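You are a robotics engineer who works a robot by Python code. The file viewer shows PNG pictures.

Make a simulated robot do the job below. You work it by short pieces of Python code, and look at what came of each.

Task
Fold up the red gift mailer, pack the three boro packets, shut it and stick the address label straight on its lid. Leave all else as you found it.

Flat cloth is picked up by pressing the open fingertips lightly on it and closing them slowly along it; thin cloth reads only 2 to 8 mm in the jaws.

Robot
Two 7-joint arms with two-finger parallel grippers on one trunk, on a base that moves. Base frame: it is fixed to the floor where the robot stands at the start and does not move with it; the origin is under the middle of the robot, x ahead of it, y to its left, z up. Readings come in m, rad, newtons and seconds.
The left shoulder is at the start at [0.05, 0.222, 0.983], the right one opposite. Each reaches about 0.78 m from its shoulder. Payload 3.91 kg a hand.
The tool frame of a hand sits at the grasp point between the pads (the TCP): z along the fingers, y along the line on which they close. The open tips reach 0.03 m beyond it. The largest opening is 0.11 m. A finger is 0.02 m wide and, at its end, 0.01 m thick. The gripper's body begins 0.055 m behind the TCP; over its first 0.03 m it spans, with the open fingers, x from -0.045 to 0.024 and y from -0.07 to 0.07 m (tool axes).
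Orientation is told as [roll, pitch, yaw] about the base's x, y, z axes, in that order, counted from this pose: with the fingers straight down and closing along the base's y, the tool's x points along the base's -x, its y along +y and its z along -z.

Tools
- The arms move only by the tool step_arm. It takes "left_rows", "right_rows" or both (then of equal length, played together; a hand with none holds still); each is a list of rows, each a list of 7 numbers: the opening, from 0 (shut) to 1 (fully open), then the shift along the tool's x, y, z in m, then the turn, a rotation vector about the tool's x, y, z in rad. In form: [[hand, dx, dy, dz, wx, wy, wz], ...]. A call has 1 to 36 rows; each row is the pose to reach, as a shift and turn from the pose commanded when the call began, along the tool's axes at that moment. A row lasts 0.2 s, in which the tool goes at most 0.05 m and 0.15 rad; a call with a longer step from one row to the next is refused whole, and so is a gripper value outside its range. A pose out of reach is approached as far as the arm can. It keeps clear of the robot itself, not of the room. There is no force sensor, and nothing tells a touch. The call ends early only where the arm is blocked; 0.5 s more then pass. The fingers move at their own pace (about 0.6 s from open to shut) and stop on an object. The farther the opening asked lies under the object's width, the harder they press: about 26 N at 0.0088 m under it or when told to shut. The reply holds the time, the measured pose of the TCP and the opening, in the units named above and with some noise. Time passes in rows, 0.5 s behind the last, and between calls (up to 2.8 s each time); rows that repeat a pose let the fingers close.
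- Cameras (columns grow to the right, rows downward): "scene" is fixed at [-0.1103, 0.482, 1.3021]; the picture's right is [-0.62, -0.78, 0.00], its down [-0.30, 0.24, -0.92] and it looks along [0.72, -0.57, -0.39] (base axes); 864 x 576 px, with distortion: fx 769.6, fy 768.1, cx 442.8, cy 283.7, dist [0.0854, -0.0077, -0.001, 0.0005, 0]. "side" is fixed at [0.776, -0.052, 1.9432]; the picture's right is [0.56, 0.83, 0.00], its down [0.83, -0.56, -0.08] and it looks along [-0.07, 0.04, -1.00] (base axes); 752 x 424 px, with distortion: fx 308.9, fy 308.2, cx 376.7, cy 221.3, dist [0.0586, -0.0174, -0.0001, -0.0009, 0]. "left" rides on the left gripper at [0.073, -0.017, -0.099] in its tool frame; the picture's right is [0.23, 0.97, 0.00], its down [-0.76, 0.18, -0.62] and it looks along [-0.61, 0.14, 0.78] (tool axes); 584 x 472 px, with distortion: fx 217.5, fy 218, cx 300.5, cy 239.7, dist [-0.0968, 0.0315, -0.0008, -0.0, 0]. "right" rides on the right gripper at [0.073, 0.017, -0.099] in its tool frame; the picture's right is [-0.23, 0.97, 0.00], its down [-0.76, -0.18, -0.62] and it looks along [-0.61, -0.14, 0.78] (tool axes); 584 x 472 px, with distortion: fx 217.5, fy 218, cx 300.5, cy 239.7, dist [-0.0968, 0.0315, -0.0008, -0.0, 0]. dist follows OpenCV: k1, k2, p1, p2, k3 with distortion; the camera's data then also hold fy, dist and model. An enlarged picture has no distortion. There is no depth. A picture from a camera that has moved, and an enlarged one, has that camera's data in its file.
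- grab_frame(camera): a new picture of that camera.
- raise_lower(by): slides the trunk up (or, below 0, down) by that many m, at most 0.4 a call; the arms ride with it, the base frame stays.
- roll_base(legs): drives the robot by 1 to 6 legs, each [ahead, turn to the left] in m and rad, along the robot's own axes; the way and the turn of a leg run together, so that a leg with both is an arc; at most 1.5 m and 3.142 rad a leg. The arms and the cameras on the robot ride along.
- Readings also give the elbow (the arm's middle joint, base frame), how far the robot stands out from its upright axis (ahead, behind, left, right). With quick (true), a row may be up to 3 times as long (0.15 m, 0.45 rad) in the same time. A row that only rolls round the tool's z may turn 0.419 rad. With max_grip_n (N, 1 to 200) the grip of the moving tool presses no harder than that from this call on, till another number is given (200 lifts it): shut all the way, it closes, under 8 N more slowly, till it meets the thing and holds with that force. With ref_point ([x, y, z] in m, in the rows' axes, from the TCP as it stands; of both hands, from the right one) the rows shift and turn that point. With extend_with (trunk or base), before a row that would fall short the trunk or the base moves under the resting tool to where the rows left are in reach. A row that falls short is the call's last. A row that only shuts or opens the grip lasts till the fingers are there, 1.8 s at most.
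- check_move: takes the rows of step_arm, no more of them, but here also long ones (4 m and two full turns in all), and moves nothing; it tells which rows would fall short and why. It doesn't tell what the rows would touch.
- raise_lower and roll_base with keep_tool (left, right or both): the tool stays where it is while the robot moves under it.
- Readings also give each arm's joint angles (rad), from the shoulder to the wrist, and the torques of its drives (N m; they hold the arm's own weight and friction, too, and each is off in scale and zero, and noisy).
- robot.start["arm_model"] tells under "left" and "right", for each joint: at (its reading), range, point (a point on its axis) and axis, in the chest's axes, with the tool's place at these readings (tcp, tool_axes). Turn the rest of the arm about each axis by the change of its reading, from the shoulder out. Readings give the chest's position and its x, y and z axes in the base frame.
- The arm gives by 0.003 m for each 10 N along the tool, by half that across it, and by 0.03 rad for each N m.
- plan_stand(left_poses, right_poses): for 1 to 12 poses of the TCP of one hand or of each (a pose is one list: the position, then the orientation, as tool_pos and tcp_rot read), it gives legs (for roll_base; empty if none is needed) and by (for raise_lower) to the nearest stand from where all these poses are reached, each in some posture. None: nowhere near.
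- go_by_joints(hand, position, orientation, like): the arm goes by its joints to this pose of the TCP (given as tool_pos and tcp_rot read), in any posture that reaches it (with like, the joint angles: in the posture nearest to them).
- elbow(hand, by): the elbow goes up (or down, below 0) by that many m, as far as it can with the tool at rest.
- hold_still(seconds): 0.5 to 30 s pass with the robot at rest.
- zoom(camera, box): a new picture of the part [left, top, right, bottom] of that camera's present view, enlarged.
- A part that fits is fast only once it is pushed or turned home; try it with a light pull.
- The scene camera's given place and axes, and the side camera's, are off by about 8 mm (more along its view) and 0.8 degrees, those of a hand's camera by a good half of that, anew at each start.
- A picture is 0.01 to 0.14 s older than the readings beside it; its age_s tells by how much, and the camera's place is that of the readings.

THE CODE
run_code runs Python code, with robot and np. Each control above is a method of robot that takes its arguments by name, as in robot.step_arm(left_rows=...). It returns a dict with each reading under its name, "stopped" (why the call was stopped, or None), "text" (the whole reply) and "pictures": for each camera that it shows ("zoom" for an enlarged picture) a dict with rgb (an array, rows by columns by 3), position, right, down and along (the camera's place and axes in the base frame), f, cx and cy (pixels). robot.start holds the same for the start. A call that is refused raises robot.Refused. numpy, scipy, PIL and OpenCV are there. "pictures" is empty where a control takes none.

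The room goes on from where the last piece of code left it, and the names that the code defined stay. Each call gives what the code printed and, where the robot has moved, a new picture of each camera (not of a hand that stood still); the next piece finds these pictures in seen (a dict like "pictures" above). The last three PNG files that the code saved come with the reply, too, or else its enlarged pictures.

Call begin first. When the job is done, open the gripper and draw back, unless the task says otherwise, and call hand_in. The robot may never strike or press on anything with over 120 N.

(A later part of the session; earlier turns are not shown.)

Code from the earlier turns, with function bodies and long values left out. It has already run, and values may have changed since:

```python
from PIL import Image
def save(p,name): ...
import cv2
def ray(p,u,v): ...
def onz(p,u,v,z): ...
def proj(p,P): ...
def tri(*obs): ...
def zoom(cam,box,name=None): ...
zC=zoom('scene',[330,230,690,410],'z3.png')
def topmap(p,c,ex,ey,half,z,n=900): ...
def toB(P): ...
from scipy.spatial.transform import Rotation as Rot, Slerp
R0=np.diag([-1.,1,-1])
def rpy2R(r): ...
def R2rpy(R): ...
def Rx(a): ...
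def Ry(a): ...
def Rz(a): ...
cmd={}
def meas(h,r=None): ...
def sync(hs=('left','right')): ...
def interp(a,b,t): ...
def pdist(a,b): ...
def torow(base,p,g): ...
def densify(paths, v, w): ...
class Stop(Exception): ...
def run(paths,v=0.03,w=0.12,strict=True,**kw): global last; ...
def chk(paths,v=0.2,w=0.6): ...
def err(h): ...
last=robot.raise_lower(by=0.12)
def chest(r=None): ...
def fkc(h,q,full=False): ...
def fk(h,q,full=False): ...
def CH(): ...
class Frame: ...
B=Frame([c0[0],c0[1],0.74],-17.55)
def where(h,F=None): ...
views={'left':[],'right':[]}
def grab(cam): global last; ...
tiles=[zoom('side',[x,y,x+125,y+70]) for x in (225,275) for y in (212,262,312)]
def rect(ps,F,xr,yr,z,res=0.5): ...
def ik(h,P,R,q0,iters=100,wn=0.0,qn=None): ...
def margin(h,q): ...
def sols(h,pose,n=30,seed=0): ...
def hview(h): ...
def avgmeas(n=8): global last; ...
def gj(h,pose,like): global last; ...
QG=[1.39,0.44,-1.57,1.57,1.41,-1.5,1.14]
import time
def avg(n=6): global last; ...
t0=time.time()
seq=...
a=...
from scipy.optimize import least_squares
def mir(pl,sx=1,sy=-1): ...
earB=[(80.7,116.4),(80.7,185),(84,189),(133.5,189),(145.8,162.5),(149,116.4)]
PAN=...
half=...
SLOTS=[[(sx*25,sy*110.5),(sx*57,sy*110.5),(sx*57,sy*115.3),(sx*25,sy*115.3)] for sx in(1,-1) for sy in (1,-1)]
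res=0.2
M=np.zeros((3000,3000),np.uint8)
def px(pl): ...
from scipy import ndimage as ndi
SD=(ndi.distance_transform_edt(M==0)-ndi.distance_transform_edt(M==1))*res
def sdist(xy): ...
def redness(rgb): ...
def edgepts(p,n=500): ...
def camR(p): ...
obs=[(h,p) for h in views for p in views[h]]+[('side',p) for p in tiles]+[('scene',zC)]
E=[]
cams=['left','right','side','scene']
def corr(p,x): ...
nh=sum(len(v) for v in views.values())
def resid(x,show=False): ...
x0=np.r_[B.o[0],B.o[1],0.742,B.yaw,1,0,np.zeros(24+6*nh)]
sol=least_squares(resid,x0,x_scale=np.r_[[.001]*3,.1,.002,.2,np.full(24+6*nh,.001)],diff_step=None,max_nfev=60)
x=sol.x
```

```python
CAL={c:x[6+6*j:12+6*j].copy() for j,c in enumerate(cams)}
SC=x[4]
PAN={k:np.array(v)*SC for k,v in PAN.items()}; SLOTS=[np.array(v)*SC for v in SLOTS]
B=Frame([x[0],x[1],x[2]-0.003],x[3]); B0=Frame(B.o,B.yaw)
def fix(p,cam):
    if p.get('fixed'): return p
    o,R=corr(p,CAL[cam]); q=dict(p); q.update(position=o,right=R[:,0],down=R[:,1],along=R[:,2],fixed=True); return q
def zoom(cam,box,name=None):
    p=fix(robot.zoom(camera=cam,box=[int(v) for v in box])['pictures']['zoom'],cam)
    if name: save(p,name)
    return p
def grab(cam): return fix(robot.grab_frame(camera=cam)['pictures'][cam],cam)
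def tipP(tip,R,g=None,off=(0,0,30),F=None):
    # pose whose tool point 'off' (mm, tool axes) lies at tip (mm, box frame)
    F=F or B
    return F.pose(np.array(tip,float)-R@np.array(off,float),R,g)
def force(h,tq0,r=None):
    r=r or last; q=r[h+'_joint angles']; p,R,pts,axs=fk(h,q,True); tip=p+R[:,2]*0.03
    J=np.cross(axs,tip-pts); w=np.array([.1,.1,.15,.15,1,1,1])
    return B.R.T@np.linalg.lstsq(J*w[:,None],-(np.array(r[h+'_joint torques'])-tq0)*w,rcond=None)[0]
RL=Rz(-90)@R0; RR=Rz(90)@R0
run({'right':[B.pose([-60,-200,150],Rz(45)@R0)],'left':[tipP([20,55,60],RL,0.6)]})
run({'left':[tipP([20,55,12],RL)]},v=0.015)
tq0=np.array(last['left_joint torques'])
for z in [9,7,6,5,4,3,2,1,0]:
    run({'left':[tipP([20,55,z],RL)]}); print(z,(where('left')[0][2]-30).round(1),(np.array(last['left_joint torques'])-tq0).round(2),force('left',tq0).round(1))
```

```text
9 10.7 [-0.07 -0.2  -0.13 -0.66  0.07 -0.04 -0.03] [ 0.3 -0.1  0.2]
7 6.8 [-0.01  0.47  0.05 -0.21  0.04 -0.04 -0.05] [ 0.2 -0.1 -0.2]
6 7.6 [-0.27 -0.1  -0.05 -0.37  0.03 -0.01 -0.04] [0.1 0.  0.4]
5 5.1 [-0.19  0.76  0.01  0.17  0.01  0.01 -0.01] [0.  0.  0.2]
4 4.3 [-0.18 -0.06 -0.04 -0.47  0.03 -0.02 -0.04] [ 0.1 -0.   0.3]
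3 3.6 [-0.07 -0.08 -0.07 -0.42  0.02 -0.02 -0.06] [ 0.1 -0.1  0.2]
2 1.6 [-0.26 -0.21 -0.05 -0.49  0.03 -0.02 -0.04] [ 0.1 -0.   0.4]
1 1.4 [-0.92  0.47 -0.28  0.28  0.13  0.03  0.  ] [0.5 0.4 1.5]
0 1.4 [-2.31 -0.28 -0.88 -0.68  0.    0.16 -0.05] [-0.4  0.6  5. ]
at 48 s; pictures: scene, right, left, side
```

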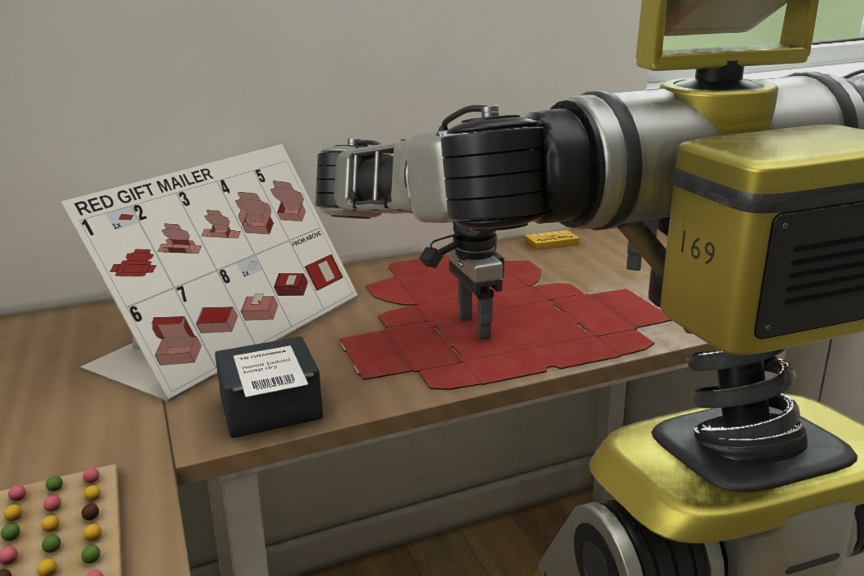

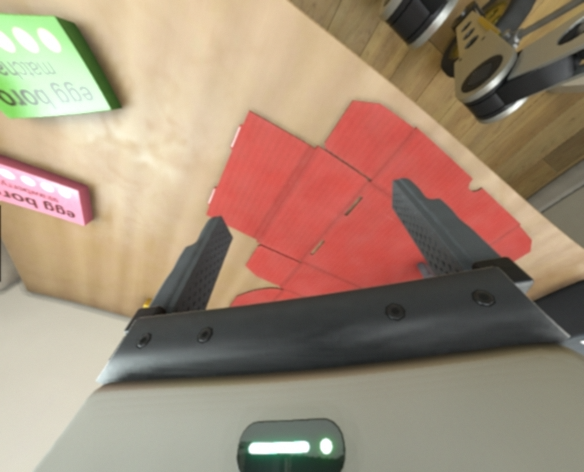

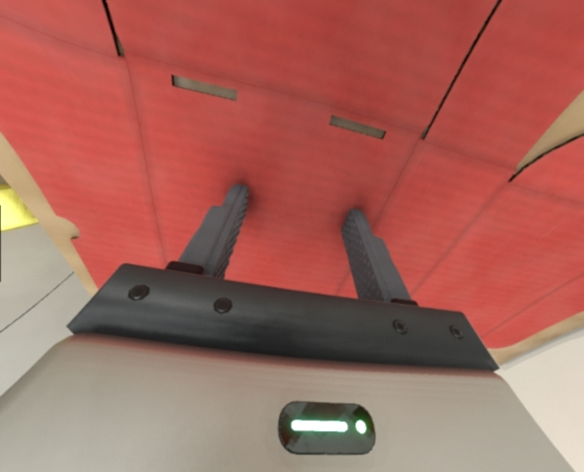

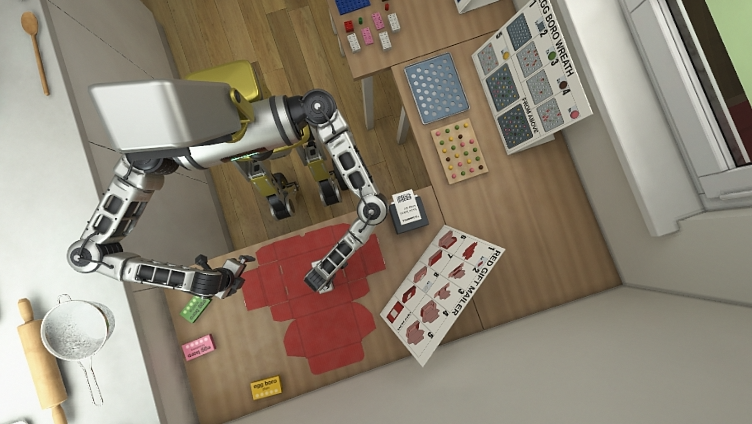

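```python
B.o[2]-=0.0014; B0=Frame(B.o,B.yaw)
run({'left':[tipP([20,55,-1.0],RL)]}); print(force('left',tq0).round(1)); tqL=tq0.copy()
def tq(h): return np.array(last[h+'_joint torques'])
def probe(h,d,step=1.0,n=12,thr=2.0,F=None,verbose=True):
    F=F or B; d=np.array(d,float); d/=np.linalg.norm(d); t0=tq(h); log=[]
    for i in range(n):
        run({h:[(cmd[h][0]+F.R@d*step/1000,cmd[h][1])]}); f=force(h,t0); log.append(f.round(1))
        if -f@(B.R.T@F.R@d)>thr: break
    if verbose: print('probe',h,i+1,log[-3:])
    return -f@(B.R.T@F.R@d),t0
def tool_pt(h,off,F=None,c=True):
    p,R=cmd[h] if c else meas(h); return (F or B).inv(p+R@np.array(off)/1000)
# right hand: yaw +90 -> tool y = -X ; outer finger is the +y finger
Rf=Ry(-4)@RR
print(Rf@[0,1,0],Rf@[0,0,1])
OFF=(0,55,30)
path={'right':[tipP([-155,-60,60],Rf,1.0,OFF),tipP([-155,-60,8],Rf,1.0,OFF)]}
print(chk(path)); run(path,v=0.02)
f,t0=probe('right',[0,0,-1]); print(f,tool_pt('right',OFF),tool_pt('right',OFF,c=False))
p=zoom('right',[330,130,500,270],'z1.png')
p=zoom('scene',[500,300,644,396],'z2.png')
```

```text
[-1.2  1.3  8.9]
[-0.9976  0.     -0.0698] [ 0.0698  0.     -0.9976]
every row is in reach
probe right 9 [array([-0.1,  0. ,  0.9]), array([-0.3, -0.1,  1.5]), array([-0.6, -1.4,  4.7])]
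4.695063345635625 [-155.  -60.   -1.] [-155.6328  -60.8743    1.0479]
at 55 s; pictures: scene, right, side, z1.png, z2.png
```

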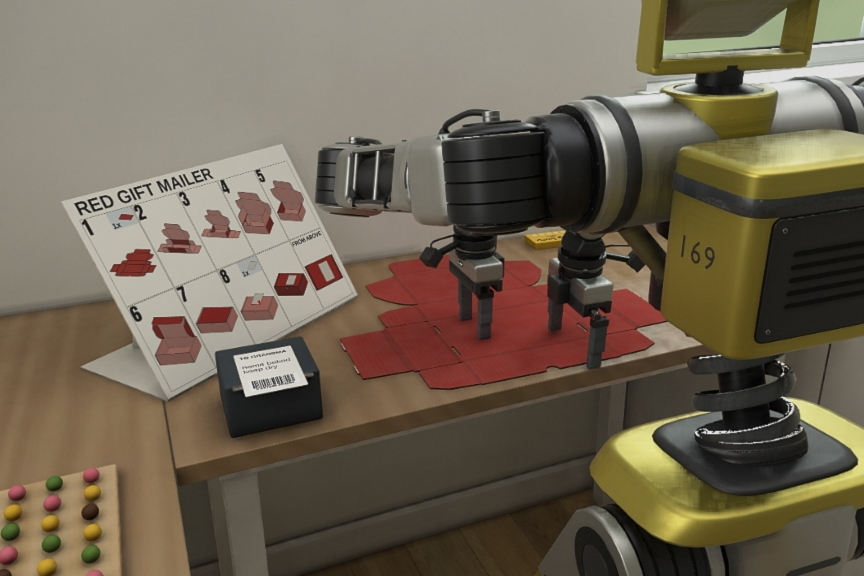

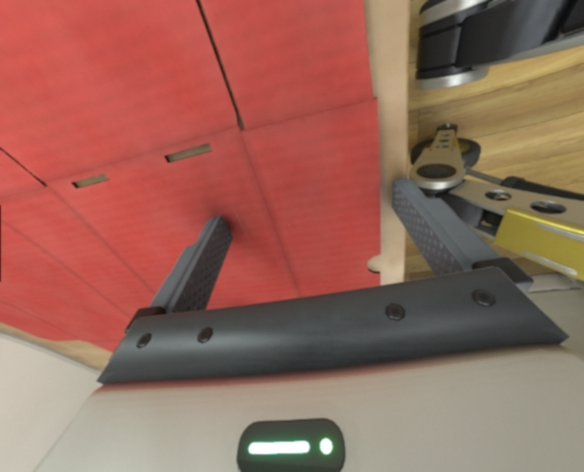

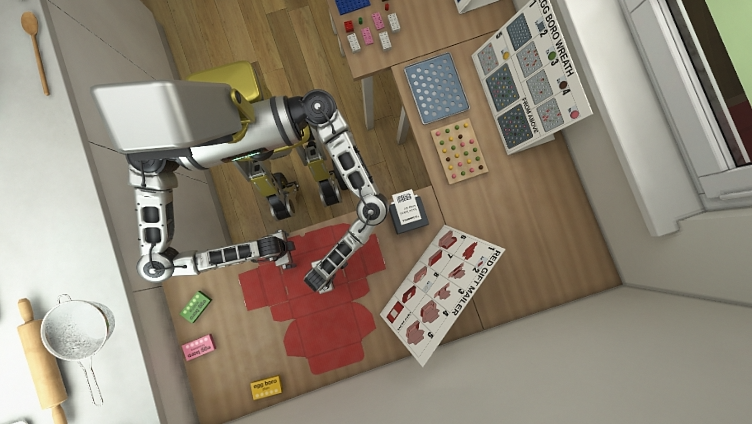

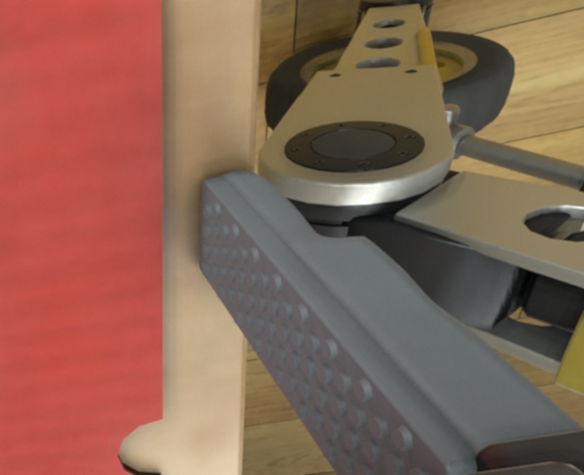

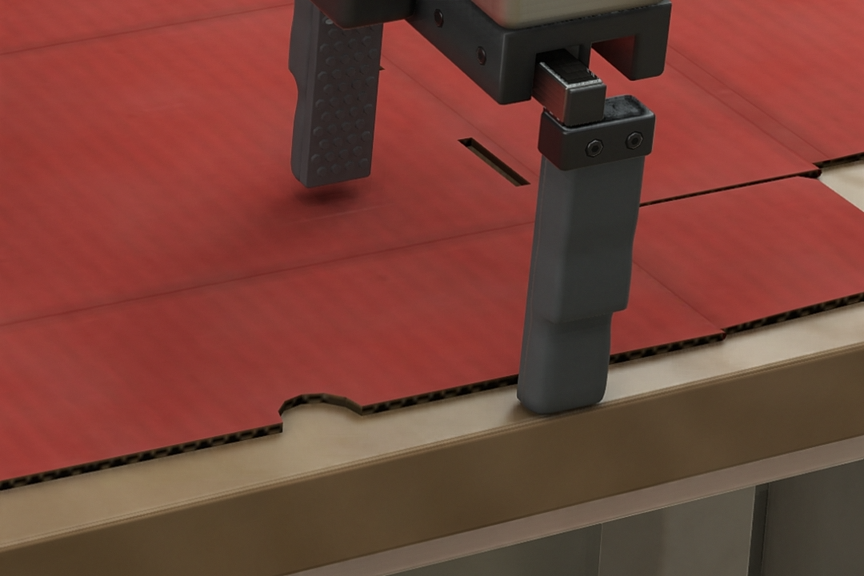

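```python
run({'right':[tipP([-155,-60,0.8],Rf,1.0,OFF)]})
f,tR=probe('right',[1,0,0],step=0.7,n=14,thr=3.0); s=tool_pt('right',OFF); print(f,s)
Lr=-s[0]-76.6
def arcF(th,L,dz=0): 
    t=np.radians(th); return [-76.6-L*np.cos(t),-60,0.8+L*np.sin(t)+dz]
for th in (4,8,14):
    run({'right':[tipP(arcF(th,Lr),Rf,1.0,OFF)]},v=0.003); print(th,force('right',tR).round(1))
p=zoom('scene',[500,300,644,396],'z2.png')
```

```text
probe right 14 [array([-2.1, -0.5, -0.1]), array([-2.7, -0.7, -0.4]), array([-2.7, -0.5,  0.1])]
2.6549921845173374 [-145.2  -60.     0.8]
4 [ 0.1 -0.1 -1.5]
8 [ 0.5 -0.2 -1.7]
14 [ 0.7  0.  -2.7]
at 65 s; pictures: scene, right, side, z2.png
```

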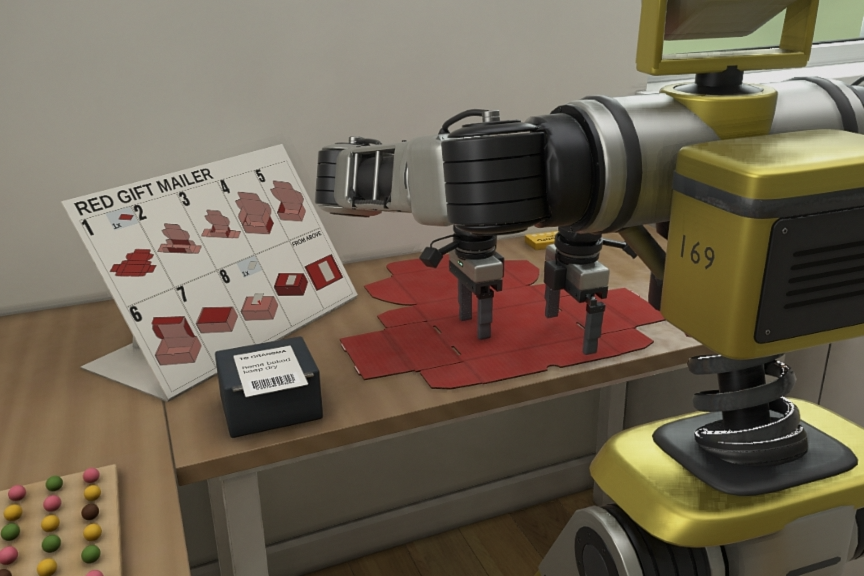

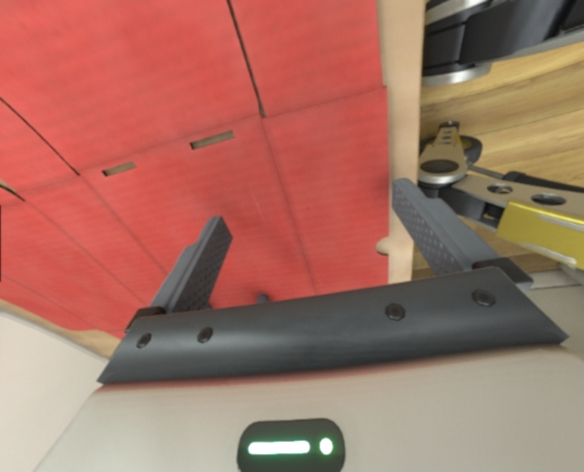

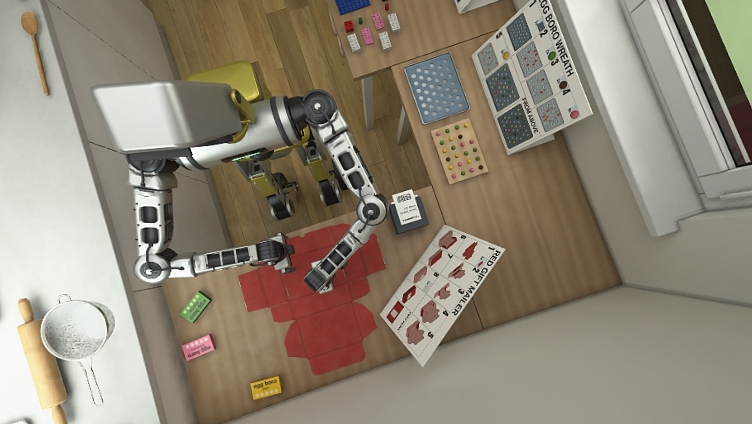

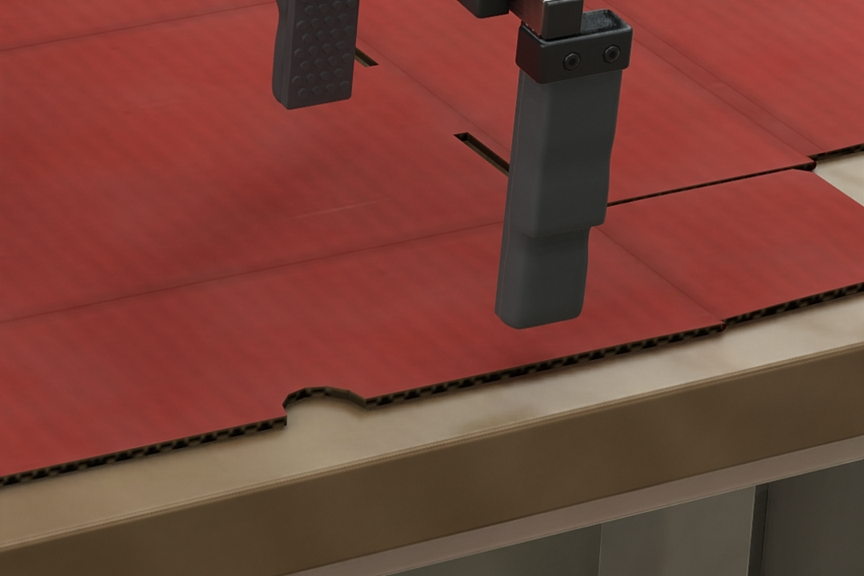

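```python
TH=2.6
cx_,cy_,ce,cl,ct,cf,cs1,cs2=[v*SC for v in (77.25,119,116.4,151.5,301.7,107.8,193.3,200)]
TREE={'front':('base',(-cx_,0),(0,1)),'back':('base',(cx_,0),(0,-1)),'lid':('back',(cl,0),(0,-1)),'tuck':('lid',(ct,0),(0,-1))}
for s,n in ((1,'L'),(-1,'R')):
    TREE['earF'+n]=('front',(0,s*ce),(s,0)); TREE['earB'+n]=('back',(0,s*ce),(s,0)); TREE['flap'+n]=('lid',(0,s*cf),(s,0))
    TREE['side'+n]=('base',(0,s*cy_),(s,0)); TREE['top'+n]=('side'+n,(0,s*cs1),(s,0)); TREE['inner'+n]=('top'+n,(0,s*cs2),(s,0))
ANG={k:0. for k in TREE}
def xf(name,A=None):
    A=ANG if A is None else A
    if name=='base': return np.eye(3),np.zeros(3)
    par,p,a=TREE[name]; Rp,tp=xf(par,A); p=np.array([p[0],p[1],TH/2]); R=Rot.from_rotvec(np.array([a[0],a[1],0.])*np.radians(A[name])).as_matrix()
    return Rp@R,Rp@(p-R@p)+tp
def pp(name,x,y,z=TH/2,A=None):
    R,t=xf(name,A); return R@np.array([x,y,z],float)+t
def poly3(name,z=TH/2,A=None):
    R,t=xf(name,A); v=PAN[name]; return np.c_[v,np.full(len(v),z)]@R.T+t
def dens(P,n=8):
    Q=np.roll(P,-1,0); t=np.linspace(0,1,n,endpoint=False)[None,:,None]
    return (P[:,None]*(1-t)+Q[:,None]*t).reshape(-1,3)
def overlay(p,name,F=None,A=None,scale=1,extra=()):
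    F=F or B; im=cv2.resize(p['rgb'],None,fx=scale,fy=scale,interpolation=cv2.INTER_CUBIC) if scale!=1 else p['rgb'].copy()
    im=np.ascontiguousarray(im)
    polys=[poly3(k,TH/2,A) for k in PAN]+[np.c_[s,np.full(4,TH)] for s in SLOTS]+list(extra)
    for P in polys:
        Pw=F.P(dens(P))
        if ((Pw-p['position'])@p['along']).min()<0.01: continue
        uv=(proj(p,Pw)+0.5)*scale-0.5
        if np.abs(uv).max()<1e4: cv2.polylines(im,[np.round(uv*16).astype(np.int32)],True,(0,255,255),1,cv2.LINE_AA,4)
    Image.fromarray(im).save(name)
def zoomP(cam,P,half,name=None,F=None):
    # enlarged picture round a box-frame point; half = half width in mm
    F=F or B; p=fix(robot.start['pictures'][cam],cam) if cam in('scene','side') else grab(cam)
    Pw=F.P(P); uv=proj(p,Pw)[0]; H,Wd=p['rgb'].shape[:2]; w=min(p['f']*half/1000/((Pw-p['position'])@p['along']),Wd/2-1); h=w*H/Wd
    u=np.clip(uv[0],w,Wd-w); v=np.clip(uv[1],h,H-h)
    return zoom(cam,[u-w,v-h,u+w,v+h],name)
def segd(pts,A,Bq):
    d=Bq-A; t=np.clip(((pts[:,None]-A)*d).sum(-1)/np.maximum((d*d).sum(-1),1e-9),0,1)
    return np.linalg.norm(pts[:,None]-A-t[...,None]*d,axis=-1)
def undist(p,e):
    if 'dist' not in p: return np.c_[(e[:,0]-p['cx'])/p['f'],(e[:,1]-p['cy'])/p['f']]
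    K=np.array([[p['f'],0,p['cx']],[0,p['fy'],p['cy']],[0,0,1.]]); return cv2.undistortPoints(e[:,None].astype(float),K,np.array(p['dist'],float))[:,0]
def fit(ps,free=(),pose=True,apply=True,panels=None,scales=(4,1.5,0.7),verbose=True):
    global B
    Es=[undist(p,edgepts(p,500)) for p in ps]; free=list(free)
    def mk(x):
        F=Frame(B.o+B.R@np.array([x[0],x[1],0])/1000,B.yaw+x[2]) if pose else B
        A=dict(ANG); A.update({k:x[3+i] for i,k in enumerate(free)}); return F,A
    def res(x,s):
        F,A=mk(x); out=[]
        polys=[poly3(k,TH*0.75,A) for k in (panels or PAN)]+[np.c_[q,np.full(4,TH)] for q in SLOTS]
        a=F.P(np.concatenate(polys)); b=F.P(np.concatenate([np.roll(P,-1,0) for P in polys]))
        for p,e in zip(ps,Es):
            R=camR(p); ca=(a-p['position'])@R; cb=(b-p['position'])@R; k=(ca[:,2]>0.02)&(cb[:,2]>0.02); ca=ca[k];cb=cb[k]
            D=segd(e,ca[:,:2]/ca[:,2:],cb[:,:2]/cb[:,2:]); j=D.argmin(1); r=D[np.arange(len(e)),j]*(ca[j,2]+cb[j,2])/2*1000/s
            out.append(r/np.sqrt(1+r*r))
        return np.r_[np.concatenate(out),(x-x0)*0.003]
    x0=np.r_[0,0,0,[ANG[k] for k in free]].astype(float); x=x0.copy()
    for s in scales: x=least_squares(res,x,args=(s,),diff_step=None,max_nfev=25).x
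    F,A=mk(x)
    if verbose: print('fit shift',x[:3].round(2),{k:round(A[k],1) for k in free},'inl',(res(x,1)<0.7).mean().round(2),'B0:',B0.inv(F.o)[:2].round(1),round(F.yaw-B0.yaw,2))
    if apply: B=F; ANG.update(A)
    return F,A
pa=zoomP('side',[50,0,0],380); pb=zoomP('scene',[0,0,0],300)
fit([pa,pb]); overlay(pa,'z1.png'); overlay(pb,'z2.png')
```

```text
fit shift [-0.  0.  0.] {} inl 0.21 B0: [-0.  0.] 0.0
at 65 s; pictures: z1.png, z2.png
```

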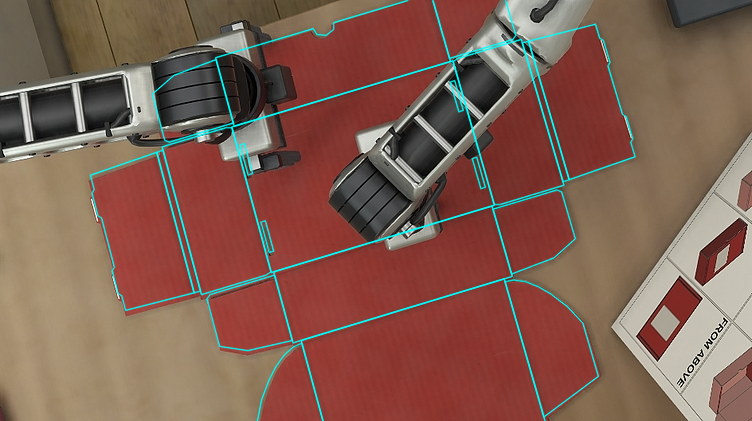

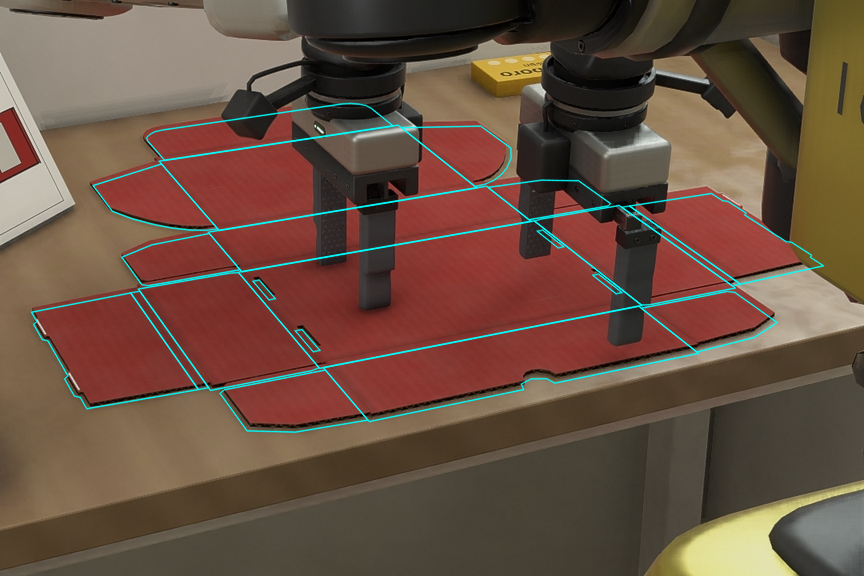

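```python
res=0.2
ztop=B.o[2]+0.0028
def resid2(y): 
    return resid(np.r_[y[:2],ztop,y[2:]])
y0=np.r_[sol.x[:2],sol.x[3:]]
s2=least_squares(resid2,y0,x_scale=np.r_[[.001]*2,.1,.002,.2,np.full(24+6*nh,.001)],max_nfev=60)
x=np.r_[s2.x[:2],ztop,s2.x[2:]]; print(s2.cost,sol.cost,x[:6]); print(x[6:30].reshape(4,6)*1000)
CAL={c:x[6+6*j:12+6*j].copy() for j,c in enumerate(cams)}
B=Frame([x[0],x[1],B.o[2]],x[3]); B0=Frame(B.o,B.yaw)
def lm(fun,x,h=0.05,n=15):
    x=x.copy(); r=fun(x); lam=1e-3
    for it in range(n):
        J=np.stack([(fun(x+h*e)-r)/h for e in np.eye(len(x))],1); H=J.T@J; g=J.T@r; ok=False
        for k in range(6):
            dx=-np.linalg.solve(H+lam*np.diag(np.diag(H))+1e-6*np.eye(len(x)),g); r2=fun(x+dx)
            if r2@r2<r@r: x=x+dx; r=r2; lam/=3; ok=True; break
            lam=lam*10+0.01
        if not ok or np.abs(dx).max()<0.02: break
    return x
def fit(ps,free=(),pose=True,apply=True,panels=None,scales=(5,2,0.8),verbose=True):
    global B
    Es=[undist(p,edgepts(p,400)) for p in ps]; free=list(free)
    def mk(x):
        F=Frame(B.o+B.R@np.array([x[0],x[1],0])/1000,B.yaw+x[2]) if pose else B
        A=dict(ANG); A.update({k:x[3+i] for i,k in enumerate(free)}); return F,A
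    def rs(x,s):
        F,A=mk(x); out=[]
        polys=[poly3(k,TH*0.9,A) for k in (panels or PAN)]+[np.c_[q,np.full(4,TH)] for q in SLOTS]
        a=F.P(np.concatenate(polys)); b=F.P(np.concatenate([np.roll(P,-1,0) for P in polys]))
        for p,e in zip(ps,Es):
            R=camR(p); ca=(a-p['position'])@R; cb=(b-p['position'])@R; k=(ca[:,2]>0.02)&(cb[:,2]>0.02); ca=ca[k];cb=cb[k]
            D=segd(e,ca[:,:2]/ca[:,2:],cb[:,:2]/cb[:,2:]); j=D.argmin(1); r=D[np.arange(len(e)),j]*np.linalg.norm(B.o-p['position'])*1000/s
            out.append(r/np.sqrt(1+r*r))
        return np.r_[np.concatenate(out),(x-x0)*0.003]
    x0=np.r_[0,0,0,[ANG[k] for k in free]].astype(float); x=x0.copy()
    for s in scales: x=lm(lambda y:rs(y,s),x)
    F,A=mk(x)
    if verbose: print('fit shift',x[:3].round(2),{k:round(float(A[k]),1) for k in free},'inl',(rs(x,1)<0.7).mean().round(2),'B0:',B0.inv(F.o)[:2].round(1),round(F.yaw-B0.yaw,2))
    if apply: B=F; ANG.update(A)
    return F,A
pa=zoomP('side',[50,0,0],380); pb=zoomP('scene',[0,0,0],300)
fit([pa],apply=False);fit([pb],apply=False);fit([grab('left')],apply=False);fit([grab('right')],apply=False);fit([pa,pb]); overlay(pa,'z1.png'); overlay(pb,'z2.png')
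```

```text
170.71079878708943 170.33225740641603 [  0.7209  -0.3091   0.7426 -17.7739   0.992   -0.1107]
[[ 1.5258 -0.9686 -0.2431 -0.4622  9.7192  3.5764]
 [-3.143   0.2557  1.9785  5.0163  1.242   1.7205]
 [ 3.9141  4.848   9.2517 -0.2996 -2.3823  6.963 ]
 [-4.1494  2.8845  3.0155  3.4084 -0.0422 12.8427]]
fit shift [ 2.19 -0.56  0.68] {} inl 0.63 B0: [ 2.2 -0.6] 0.68
fit shift [ 3.31 -0.78  0.76] {} inl 0.75 B0: [ 3.3 -0.8] 0.76
fit shift [ 5.56 -0.07  0.72] {} inl 0.55 B0: [ 5.6 -0.1] 0.72
fit shift [ 2.75 -0.94  0.45] {} inl 0.9 B0: [ 2.8 -0.9] 0.45
fit shift [ 2.37 -0.63  0.69] {} inl 0.7 B0: [ 2.4 -0.6] 0.69
at 65 s; pictures: z1.png, z2.png
```

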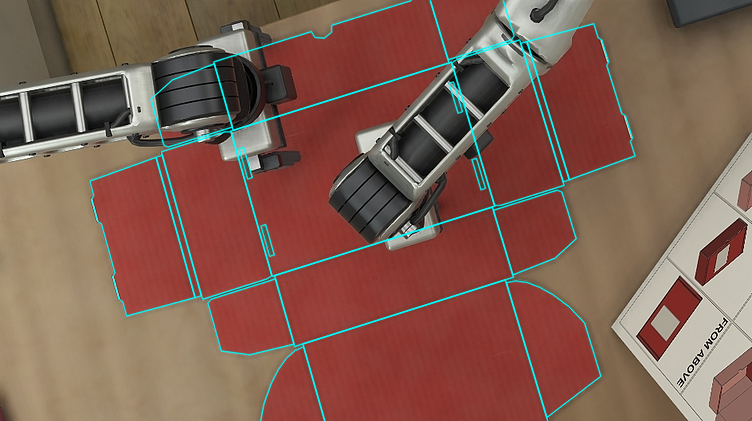

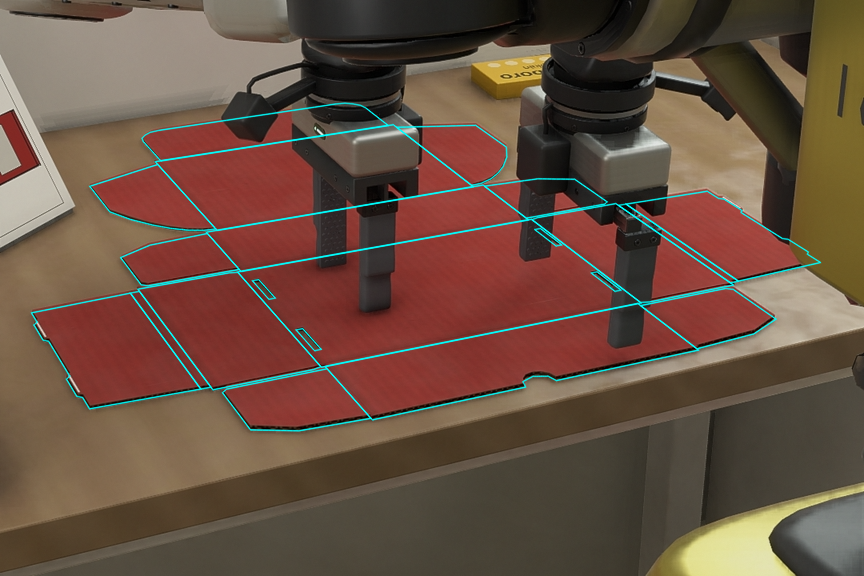

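```python
run({'right':[tipP([-90,-60,40],RR,0.6),tipP([15,-70,40],RR,0.6),tipP([15,-70,8],RR,0.6)]},v=0.02)
t0=tq('right'); run({'right':[tipP([15,-70,0.5],RR,0.6)]},v=0.003); print(force('right',t0).round(1))
def carry(F1,F2,pose):
    D=F2.R@F1.R.T; return (F2.o+D@(pose[0]-F1.o),D@pose[1])
B1=Frame(B0.P([-45,-30,0]),B0.yaw+2.0)
run({h:[carry(B,B1,cmd[h])] for h in cmd},v=0.005)
print(force('right',t0).round(1),force('left',tqL).round(1))
B=B1
def look(free=(),hands=(),c=[0,0,20],**kw):
    ps=[zoomP('side',[c[0]+40,c[1],c[2]],420),zoomP('scene',c,300)]+[grab(h) for h in hands]
    fit(ps,free,**kw); overlay(ps[0],'z1.png'); overlay(ps[1],'z2.png'); return ps
ps=look()
```

```text
[-1.4 -1.6  5.4]
[ 1.5 -0.1  9.3] [3.9 2.5 9.9]
fit shift [31.49 14.99 -1.13] {} inl 0.72 B0: [-14.1 -13.9] 0.87
at 71 s; pictures: scene, right, left, side, z1.png, z2.png
```

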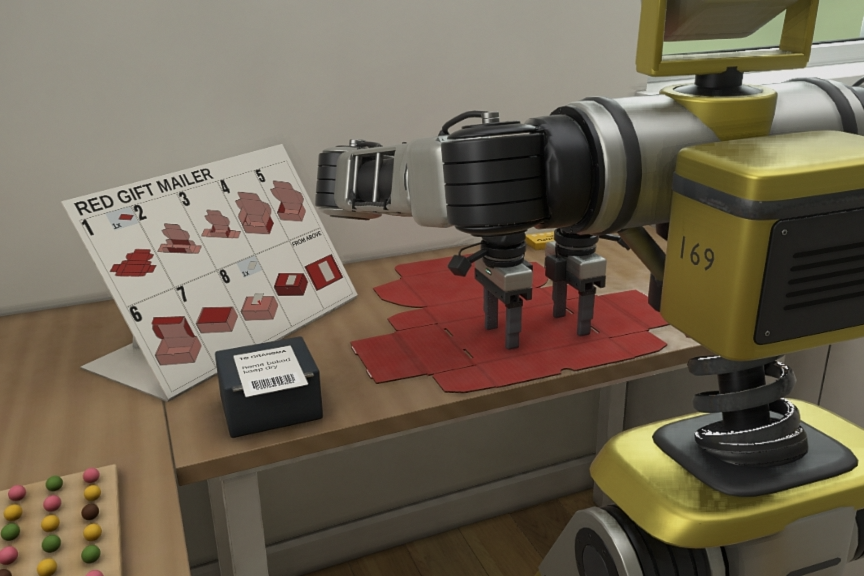

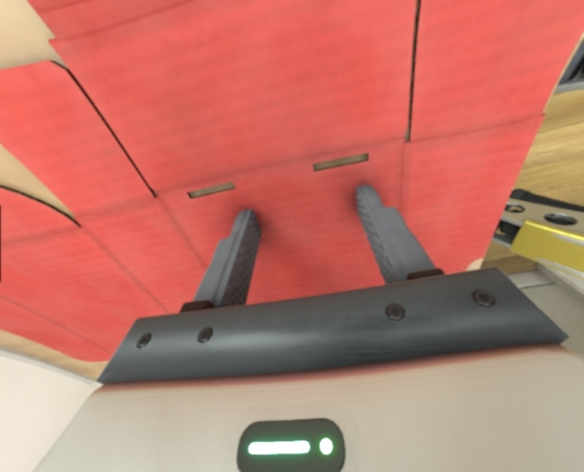

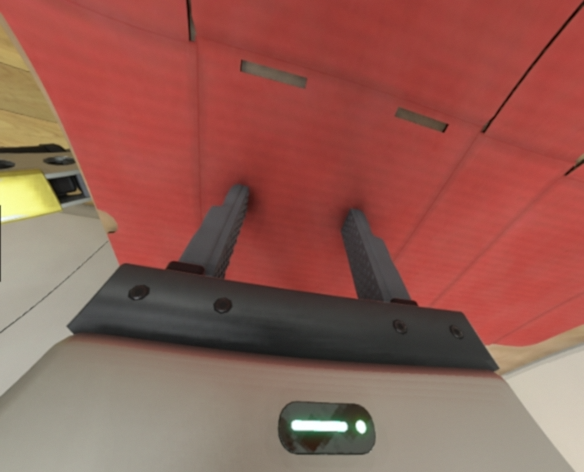

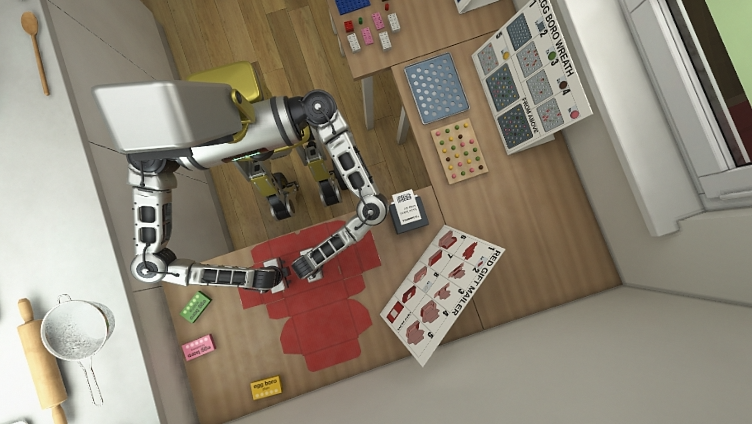

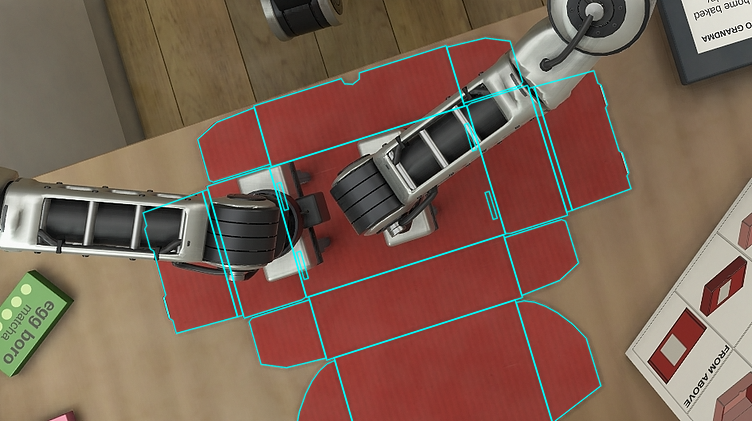

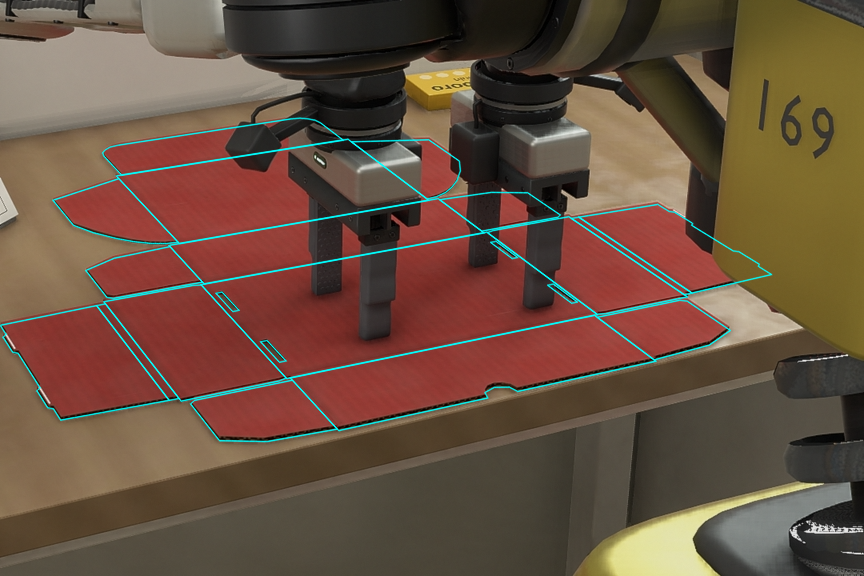

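```python
def up(h,dz): return (cmd[h][0]+[0,0,dz/1000],cmd[h][1])
run({h:[up(h,40)] for h in cmd},v=0.015)
path={'left':[tipP([40,180,50],Rz(-30)@R0,0.0),tipP([95,235,40],Rz(0)@R0,0.0),tipP([95,235,6],R0,0.0)],
      'right':[tipP([40,-180,50],Rz(30)@R0,0.0),tipP([95,-235,40],Rz(0)@R0,0.0),tipP([95,-235,6],R0,0.0)]}
print(chk(path)); run(path,v=0.025)
t0={h:tq(h) for h in cmd}
run({'left':[tipP([95,235,1.0],R0)],'right':[tipP([95,-235,1.0],R0)]},v=0.003); print([force(h,t0[h]).round(1) for h in cmd])
B1=Frame(B0.P([-52,-14,0]),B0.yaw+2.0)
run({'left':[tipP([82.5,235,1.0],R0,F=B1)],'right':[tipP([82.5,-235,1.0],R0,F=B1)]},v=0.005); print([force(h,t0[h]).round(1) for h in cmd])
B=B1
run({h:[up(h,40)] for h in cmd},v=0.015)
ps=look()
```

```text
every row is in reach
[array([-0.3, -0. ,  1.1]), array([-0.3, -0.1,  1.2])]
[array([0.2, 0.1, 1.7]), array([ 0.2, -0.1,  1.2])]
fit shift [-0.4  -1.33 -0.31] {} inl 0.68 B0: [-52.4 -15.3] 1.69
at 81 s; pictures: scene, right, left, side, z1.png, z2.png
```

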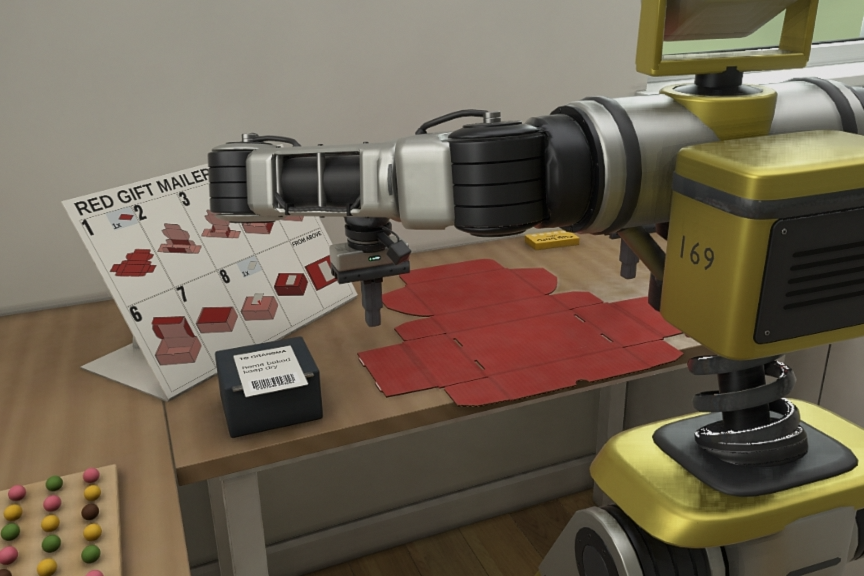

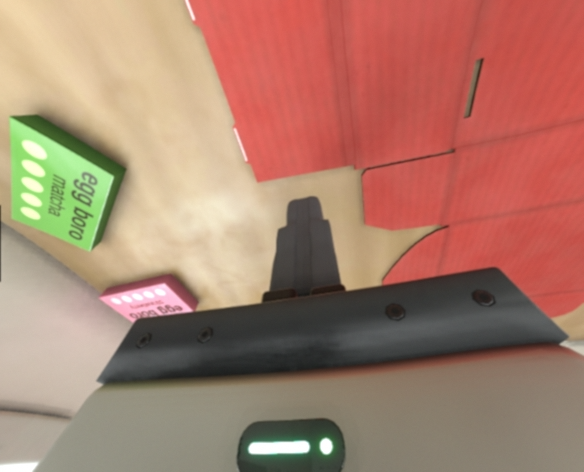

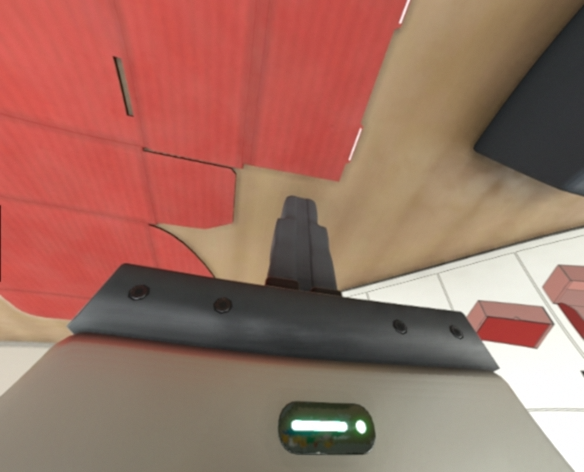

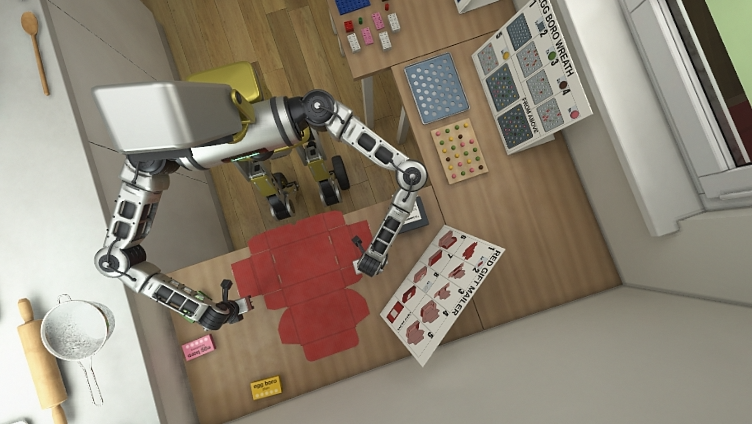

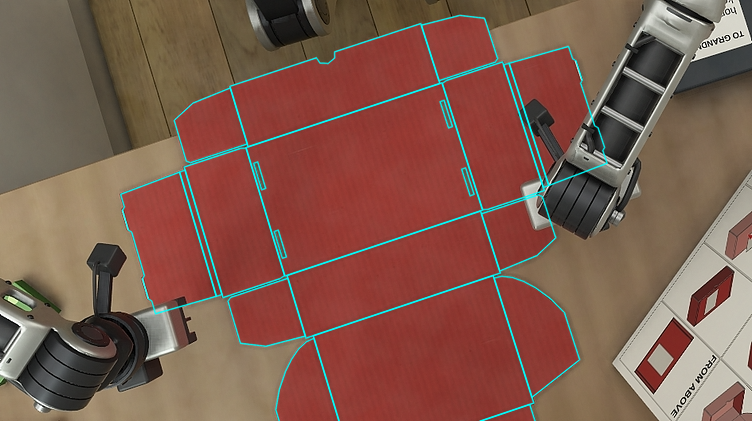

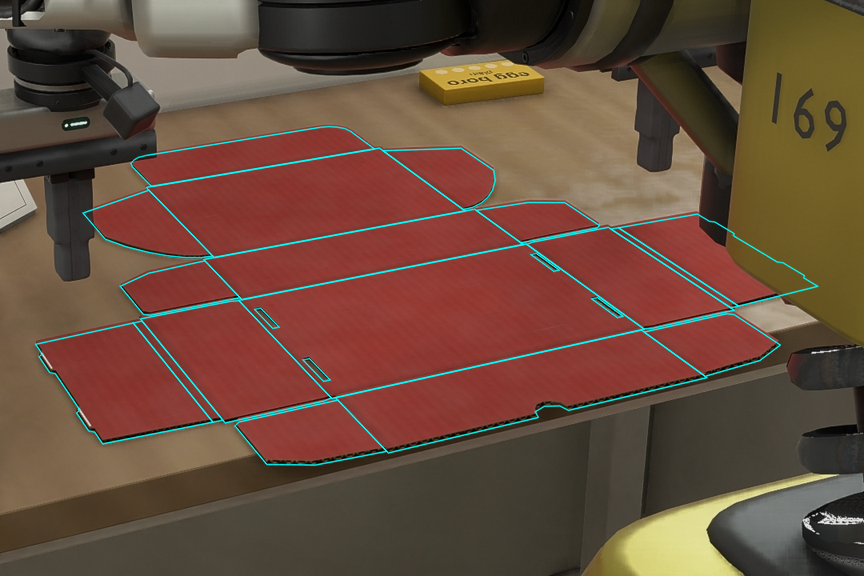

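```python
Rf=Ry(-25)@RR
def fwall(th,d=12,Y=-55,R=Rf,L=73.2):
    t=np.radians(th); u=np.array([-np.cos(t),0,np.sin(t)]); n=np.array([-np.sin(t),0,-np.cos(t)]); h=np.array([-cx_,Y,TH/2])
    z=R[:,2]; slope=np.degrees(np.arctan2(-z[2],z[0]))
    return h+u*L+n*TH/2+z*d if th<slope else h+u*(L-d)+n*TH/2
path={'left':[tipP([35,120,60],RL,0.45),tipP([33,50,40],RL,0.45),tipP([33,50,8],RL,0.45)],
      'right':[tipP([-60,-160,80],Rz(60)@R0,1.0),tipP([-165,-55,50],Rf,1.0,OFF),tipP(fwall(0)+[-8,0,0],Rf,1.0,OFF)]}
print(chk(path)); run(path,v=0.025)
tqL=tq('left'); run({'left':[tipP([33,50,-1.5],RL)]},v=0.003); print(force('left',tqL).round(1))
tR=tq('right')
for th in (0,10,20,35,50,65,78,90):
    run({'right':[tipP(fwall(th),Rf,1.0,OFF)]},v=0.005); print(th,force('right',tR).round(1))
ANG['front']=90; ps=look(['front','earFL','earFR'],['right'])
```

```text
every row is in reach
[-2.5  2.5 11.8]
0 [ 0.7 -0.1 -1.2]
10 [-1.6 -1.3 -2.2]
20 [-1.  -1.3 -4.1]
35 [-2.8 -2.5 -2.6]
50 [-3.9 -2.2 -0.3]
65 [-4.3 -2.2 -0.5]
78 [-5.1 -1.9  1.7]
90 [-4.7 -0.4  0.5]
fit shift [ 1.95 -0.51  0.6 ] {'front': 83.9, 'earFL': 0.7, 'earFR': 3.1} inl 0.7 B0: [-50.4 -15.8] 2.29
at 95 s; pictures: scene, right, left, side, z1.png, z2.png
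```

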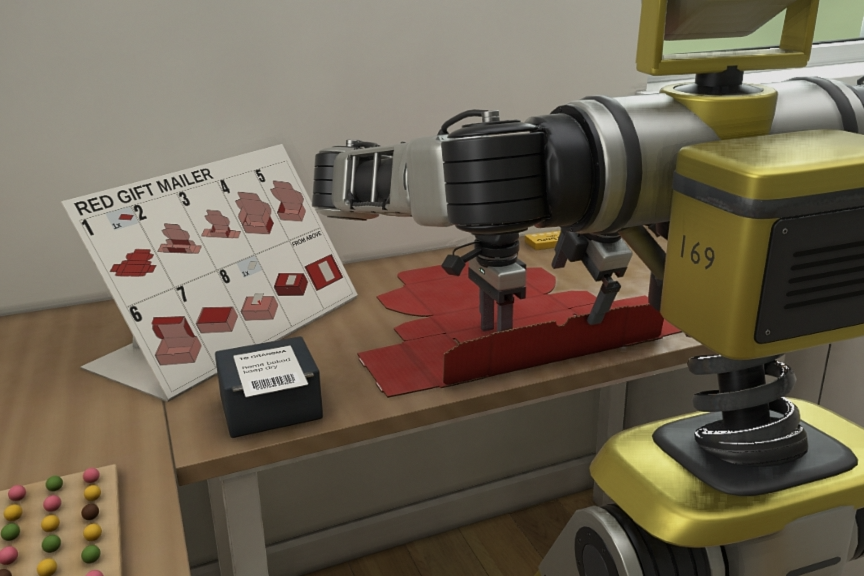

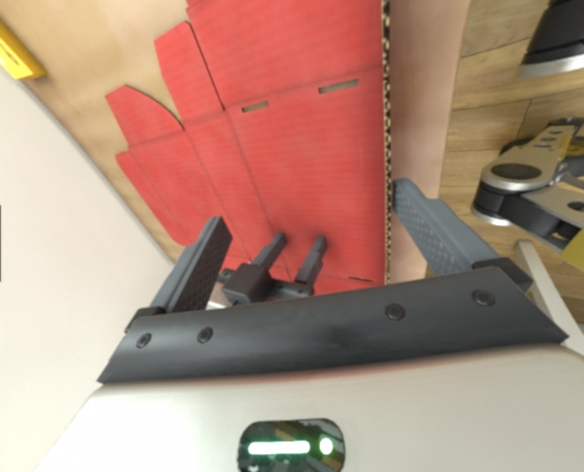

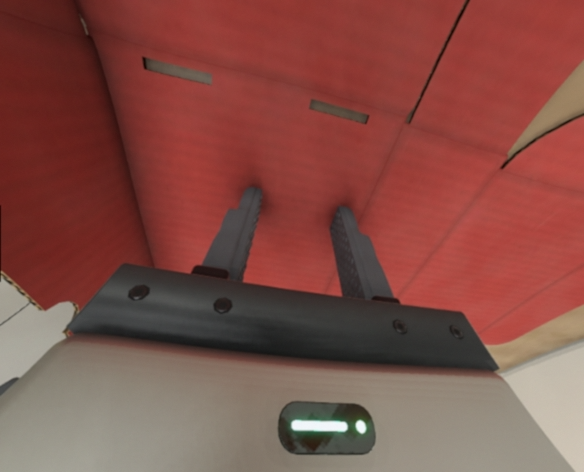

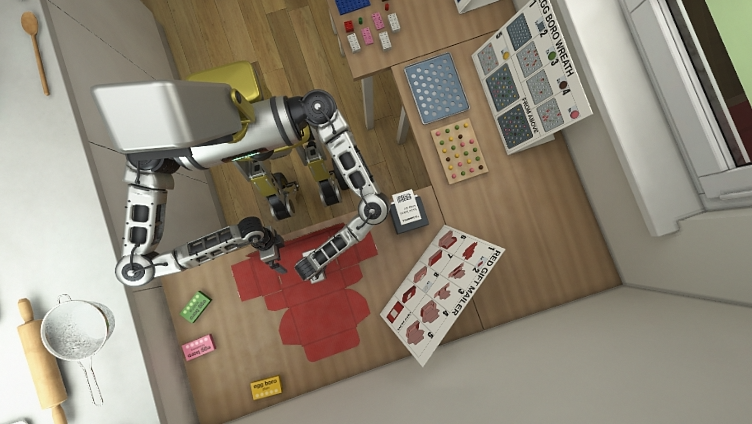

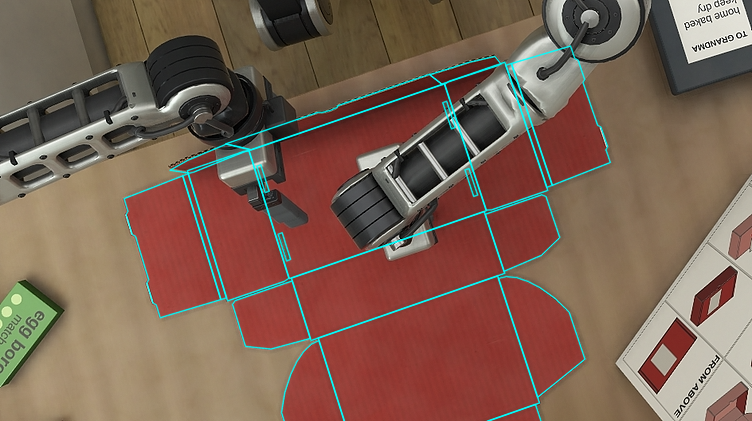

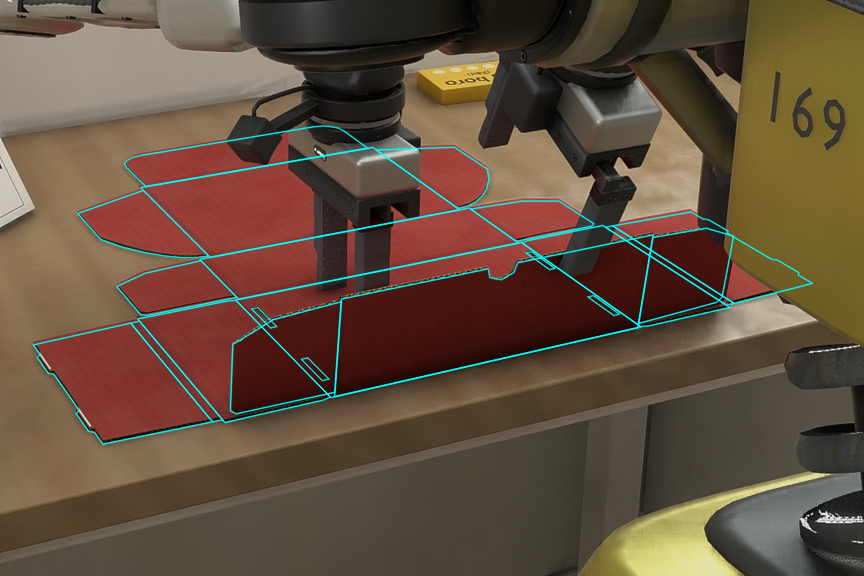

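```python
for th in (80,70,60,45,30):
    run({'right':[tipP(fwall(th),Rf,1.0,OFF)]},v=0.005); f=force('right',tR); print(th,f.round(1))
    if abs(f[0])<0.4: break
ANG['front']=th+5; ps=look(['front'],['right'])
```

```text
80 [-3.6  0.5  1.1]
70 [-2.5 -1.   0.9]
60 [-0.7 -0.9 -0.1]
45 [ 0.2 -0.2 -0.3]
fit shift [-0.55 -0.16 -0.17] {'front': 50.8} inl 0.46 B0: [-50.9 -16. ] 2.12
at 99 s; pictures: scene, right, side, z1.png, z2.png
```

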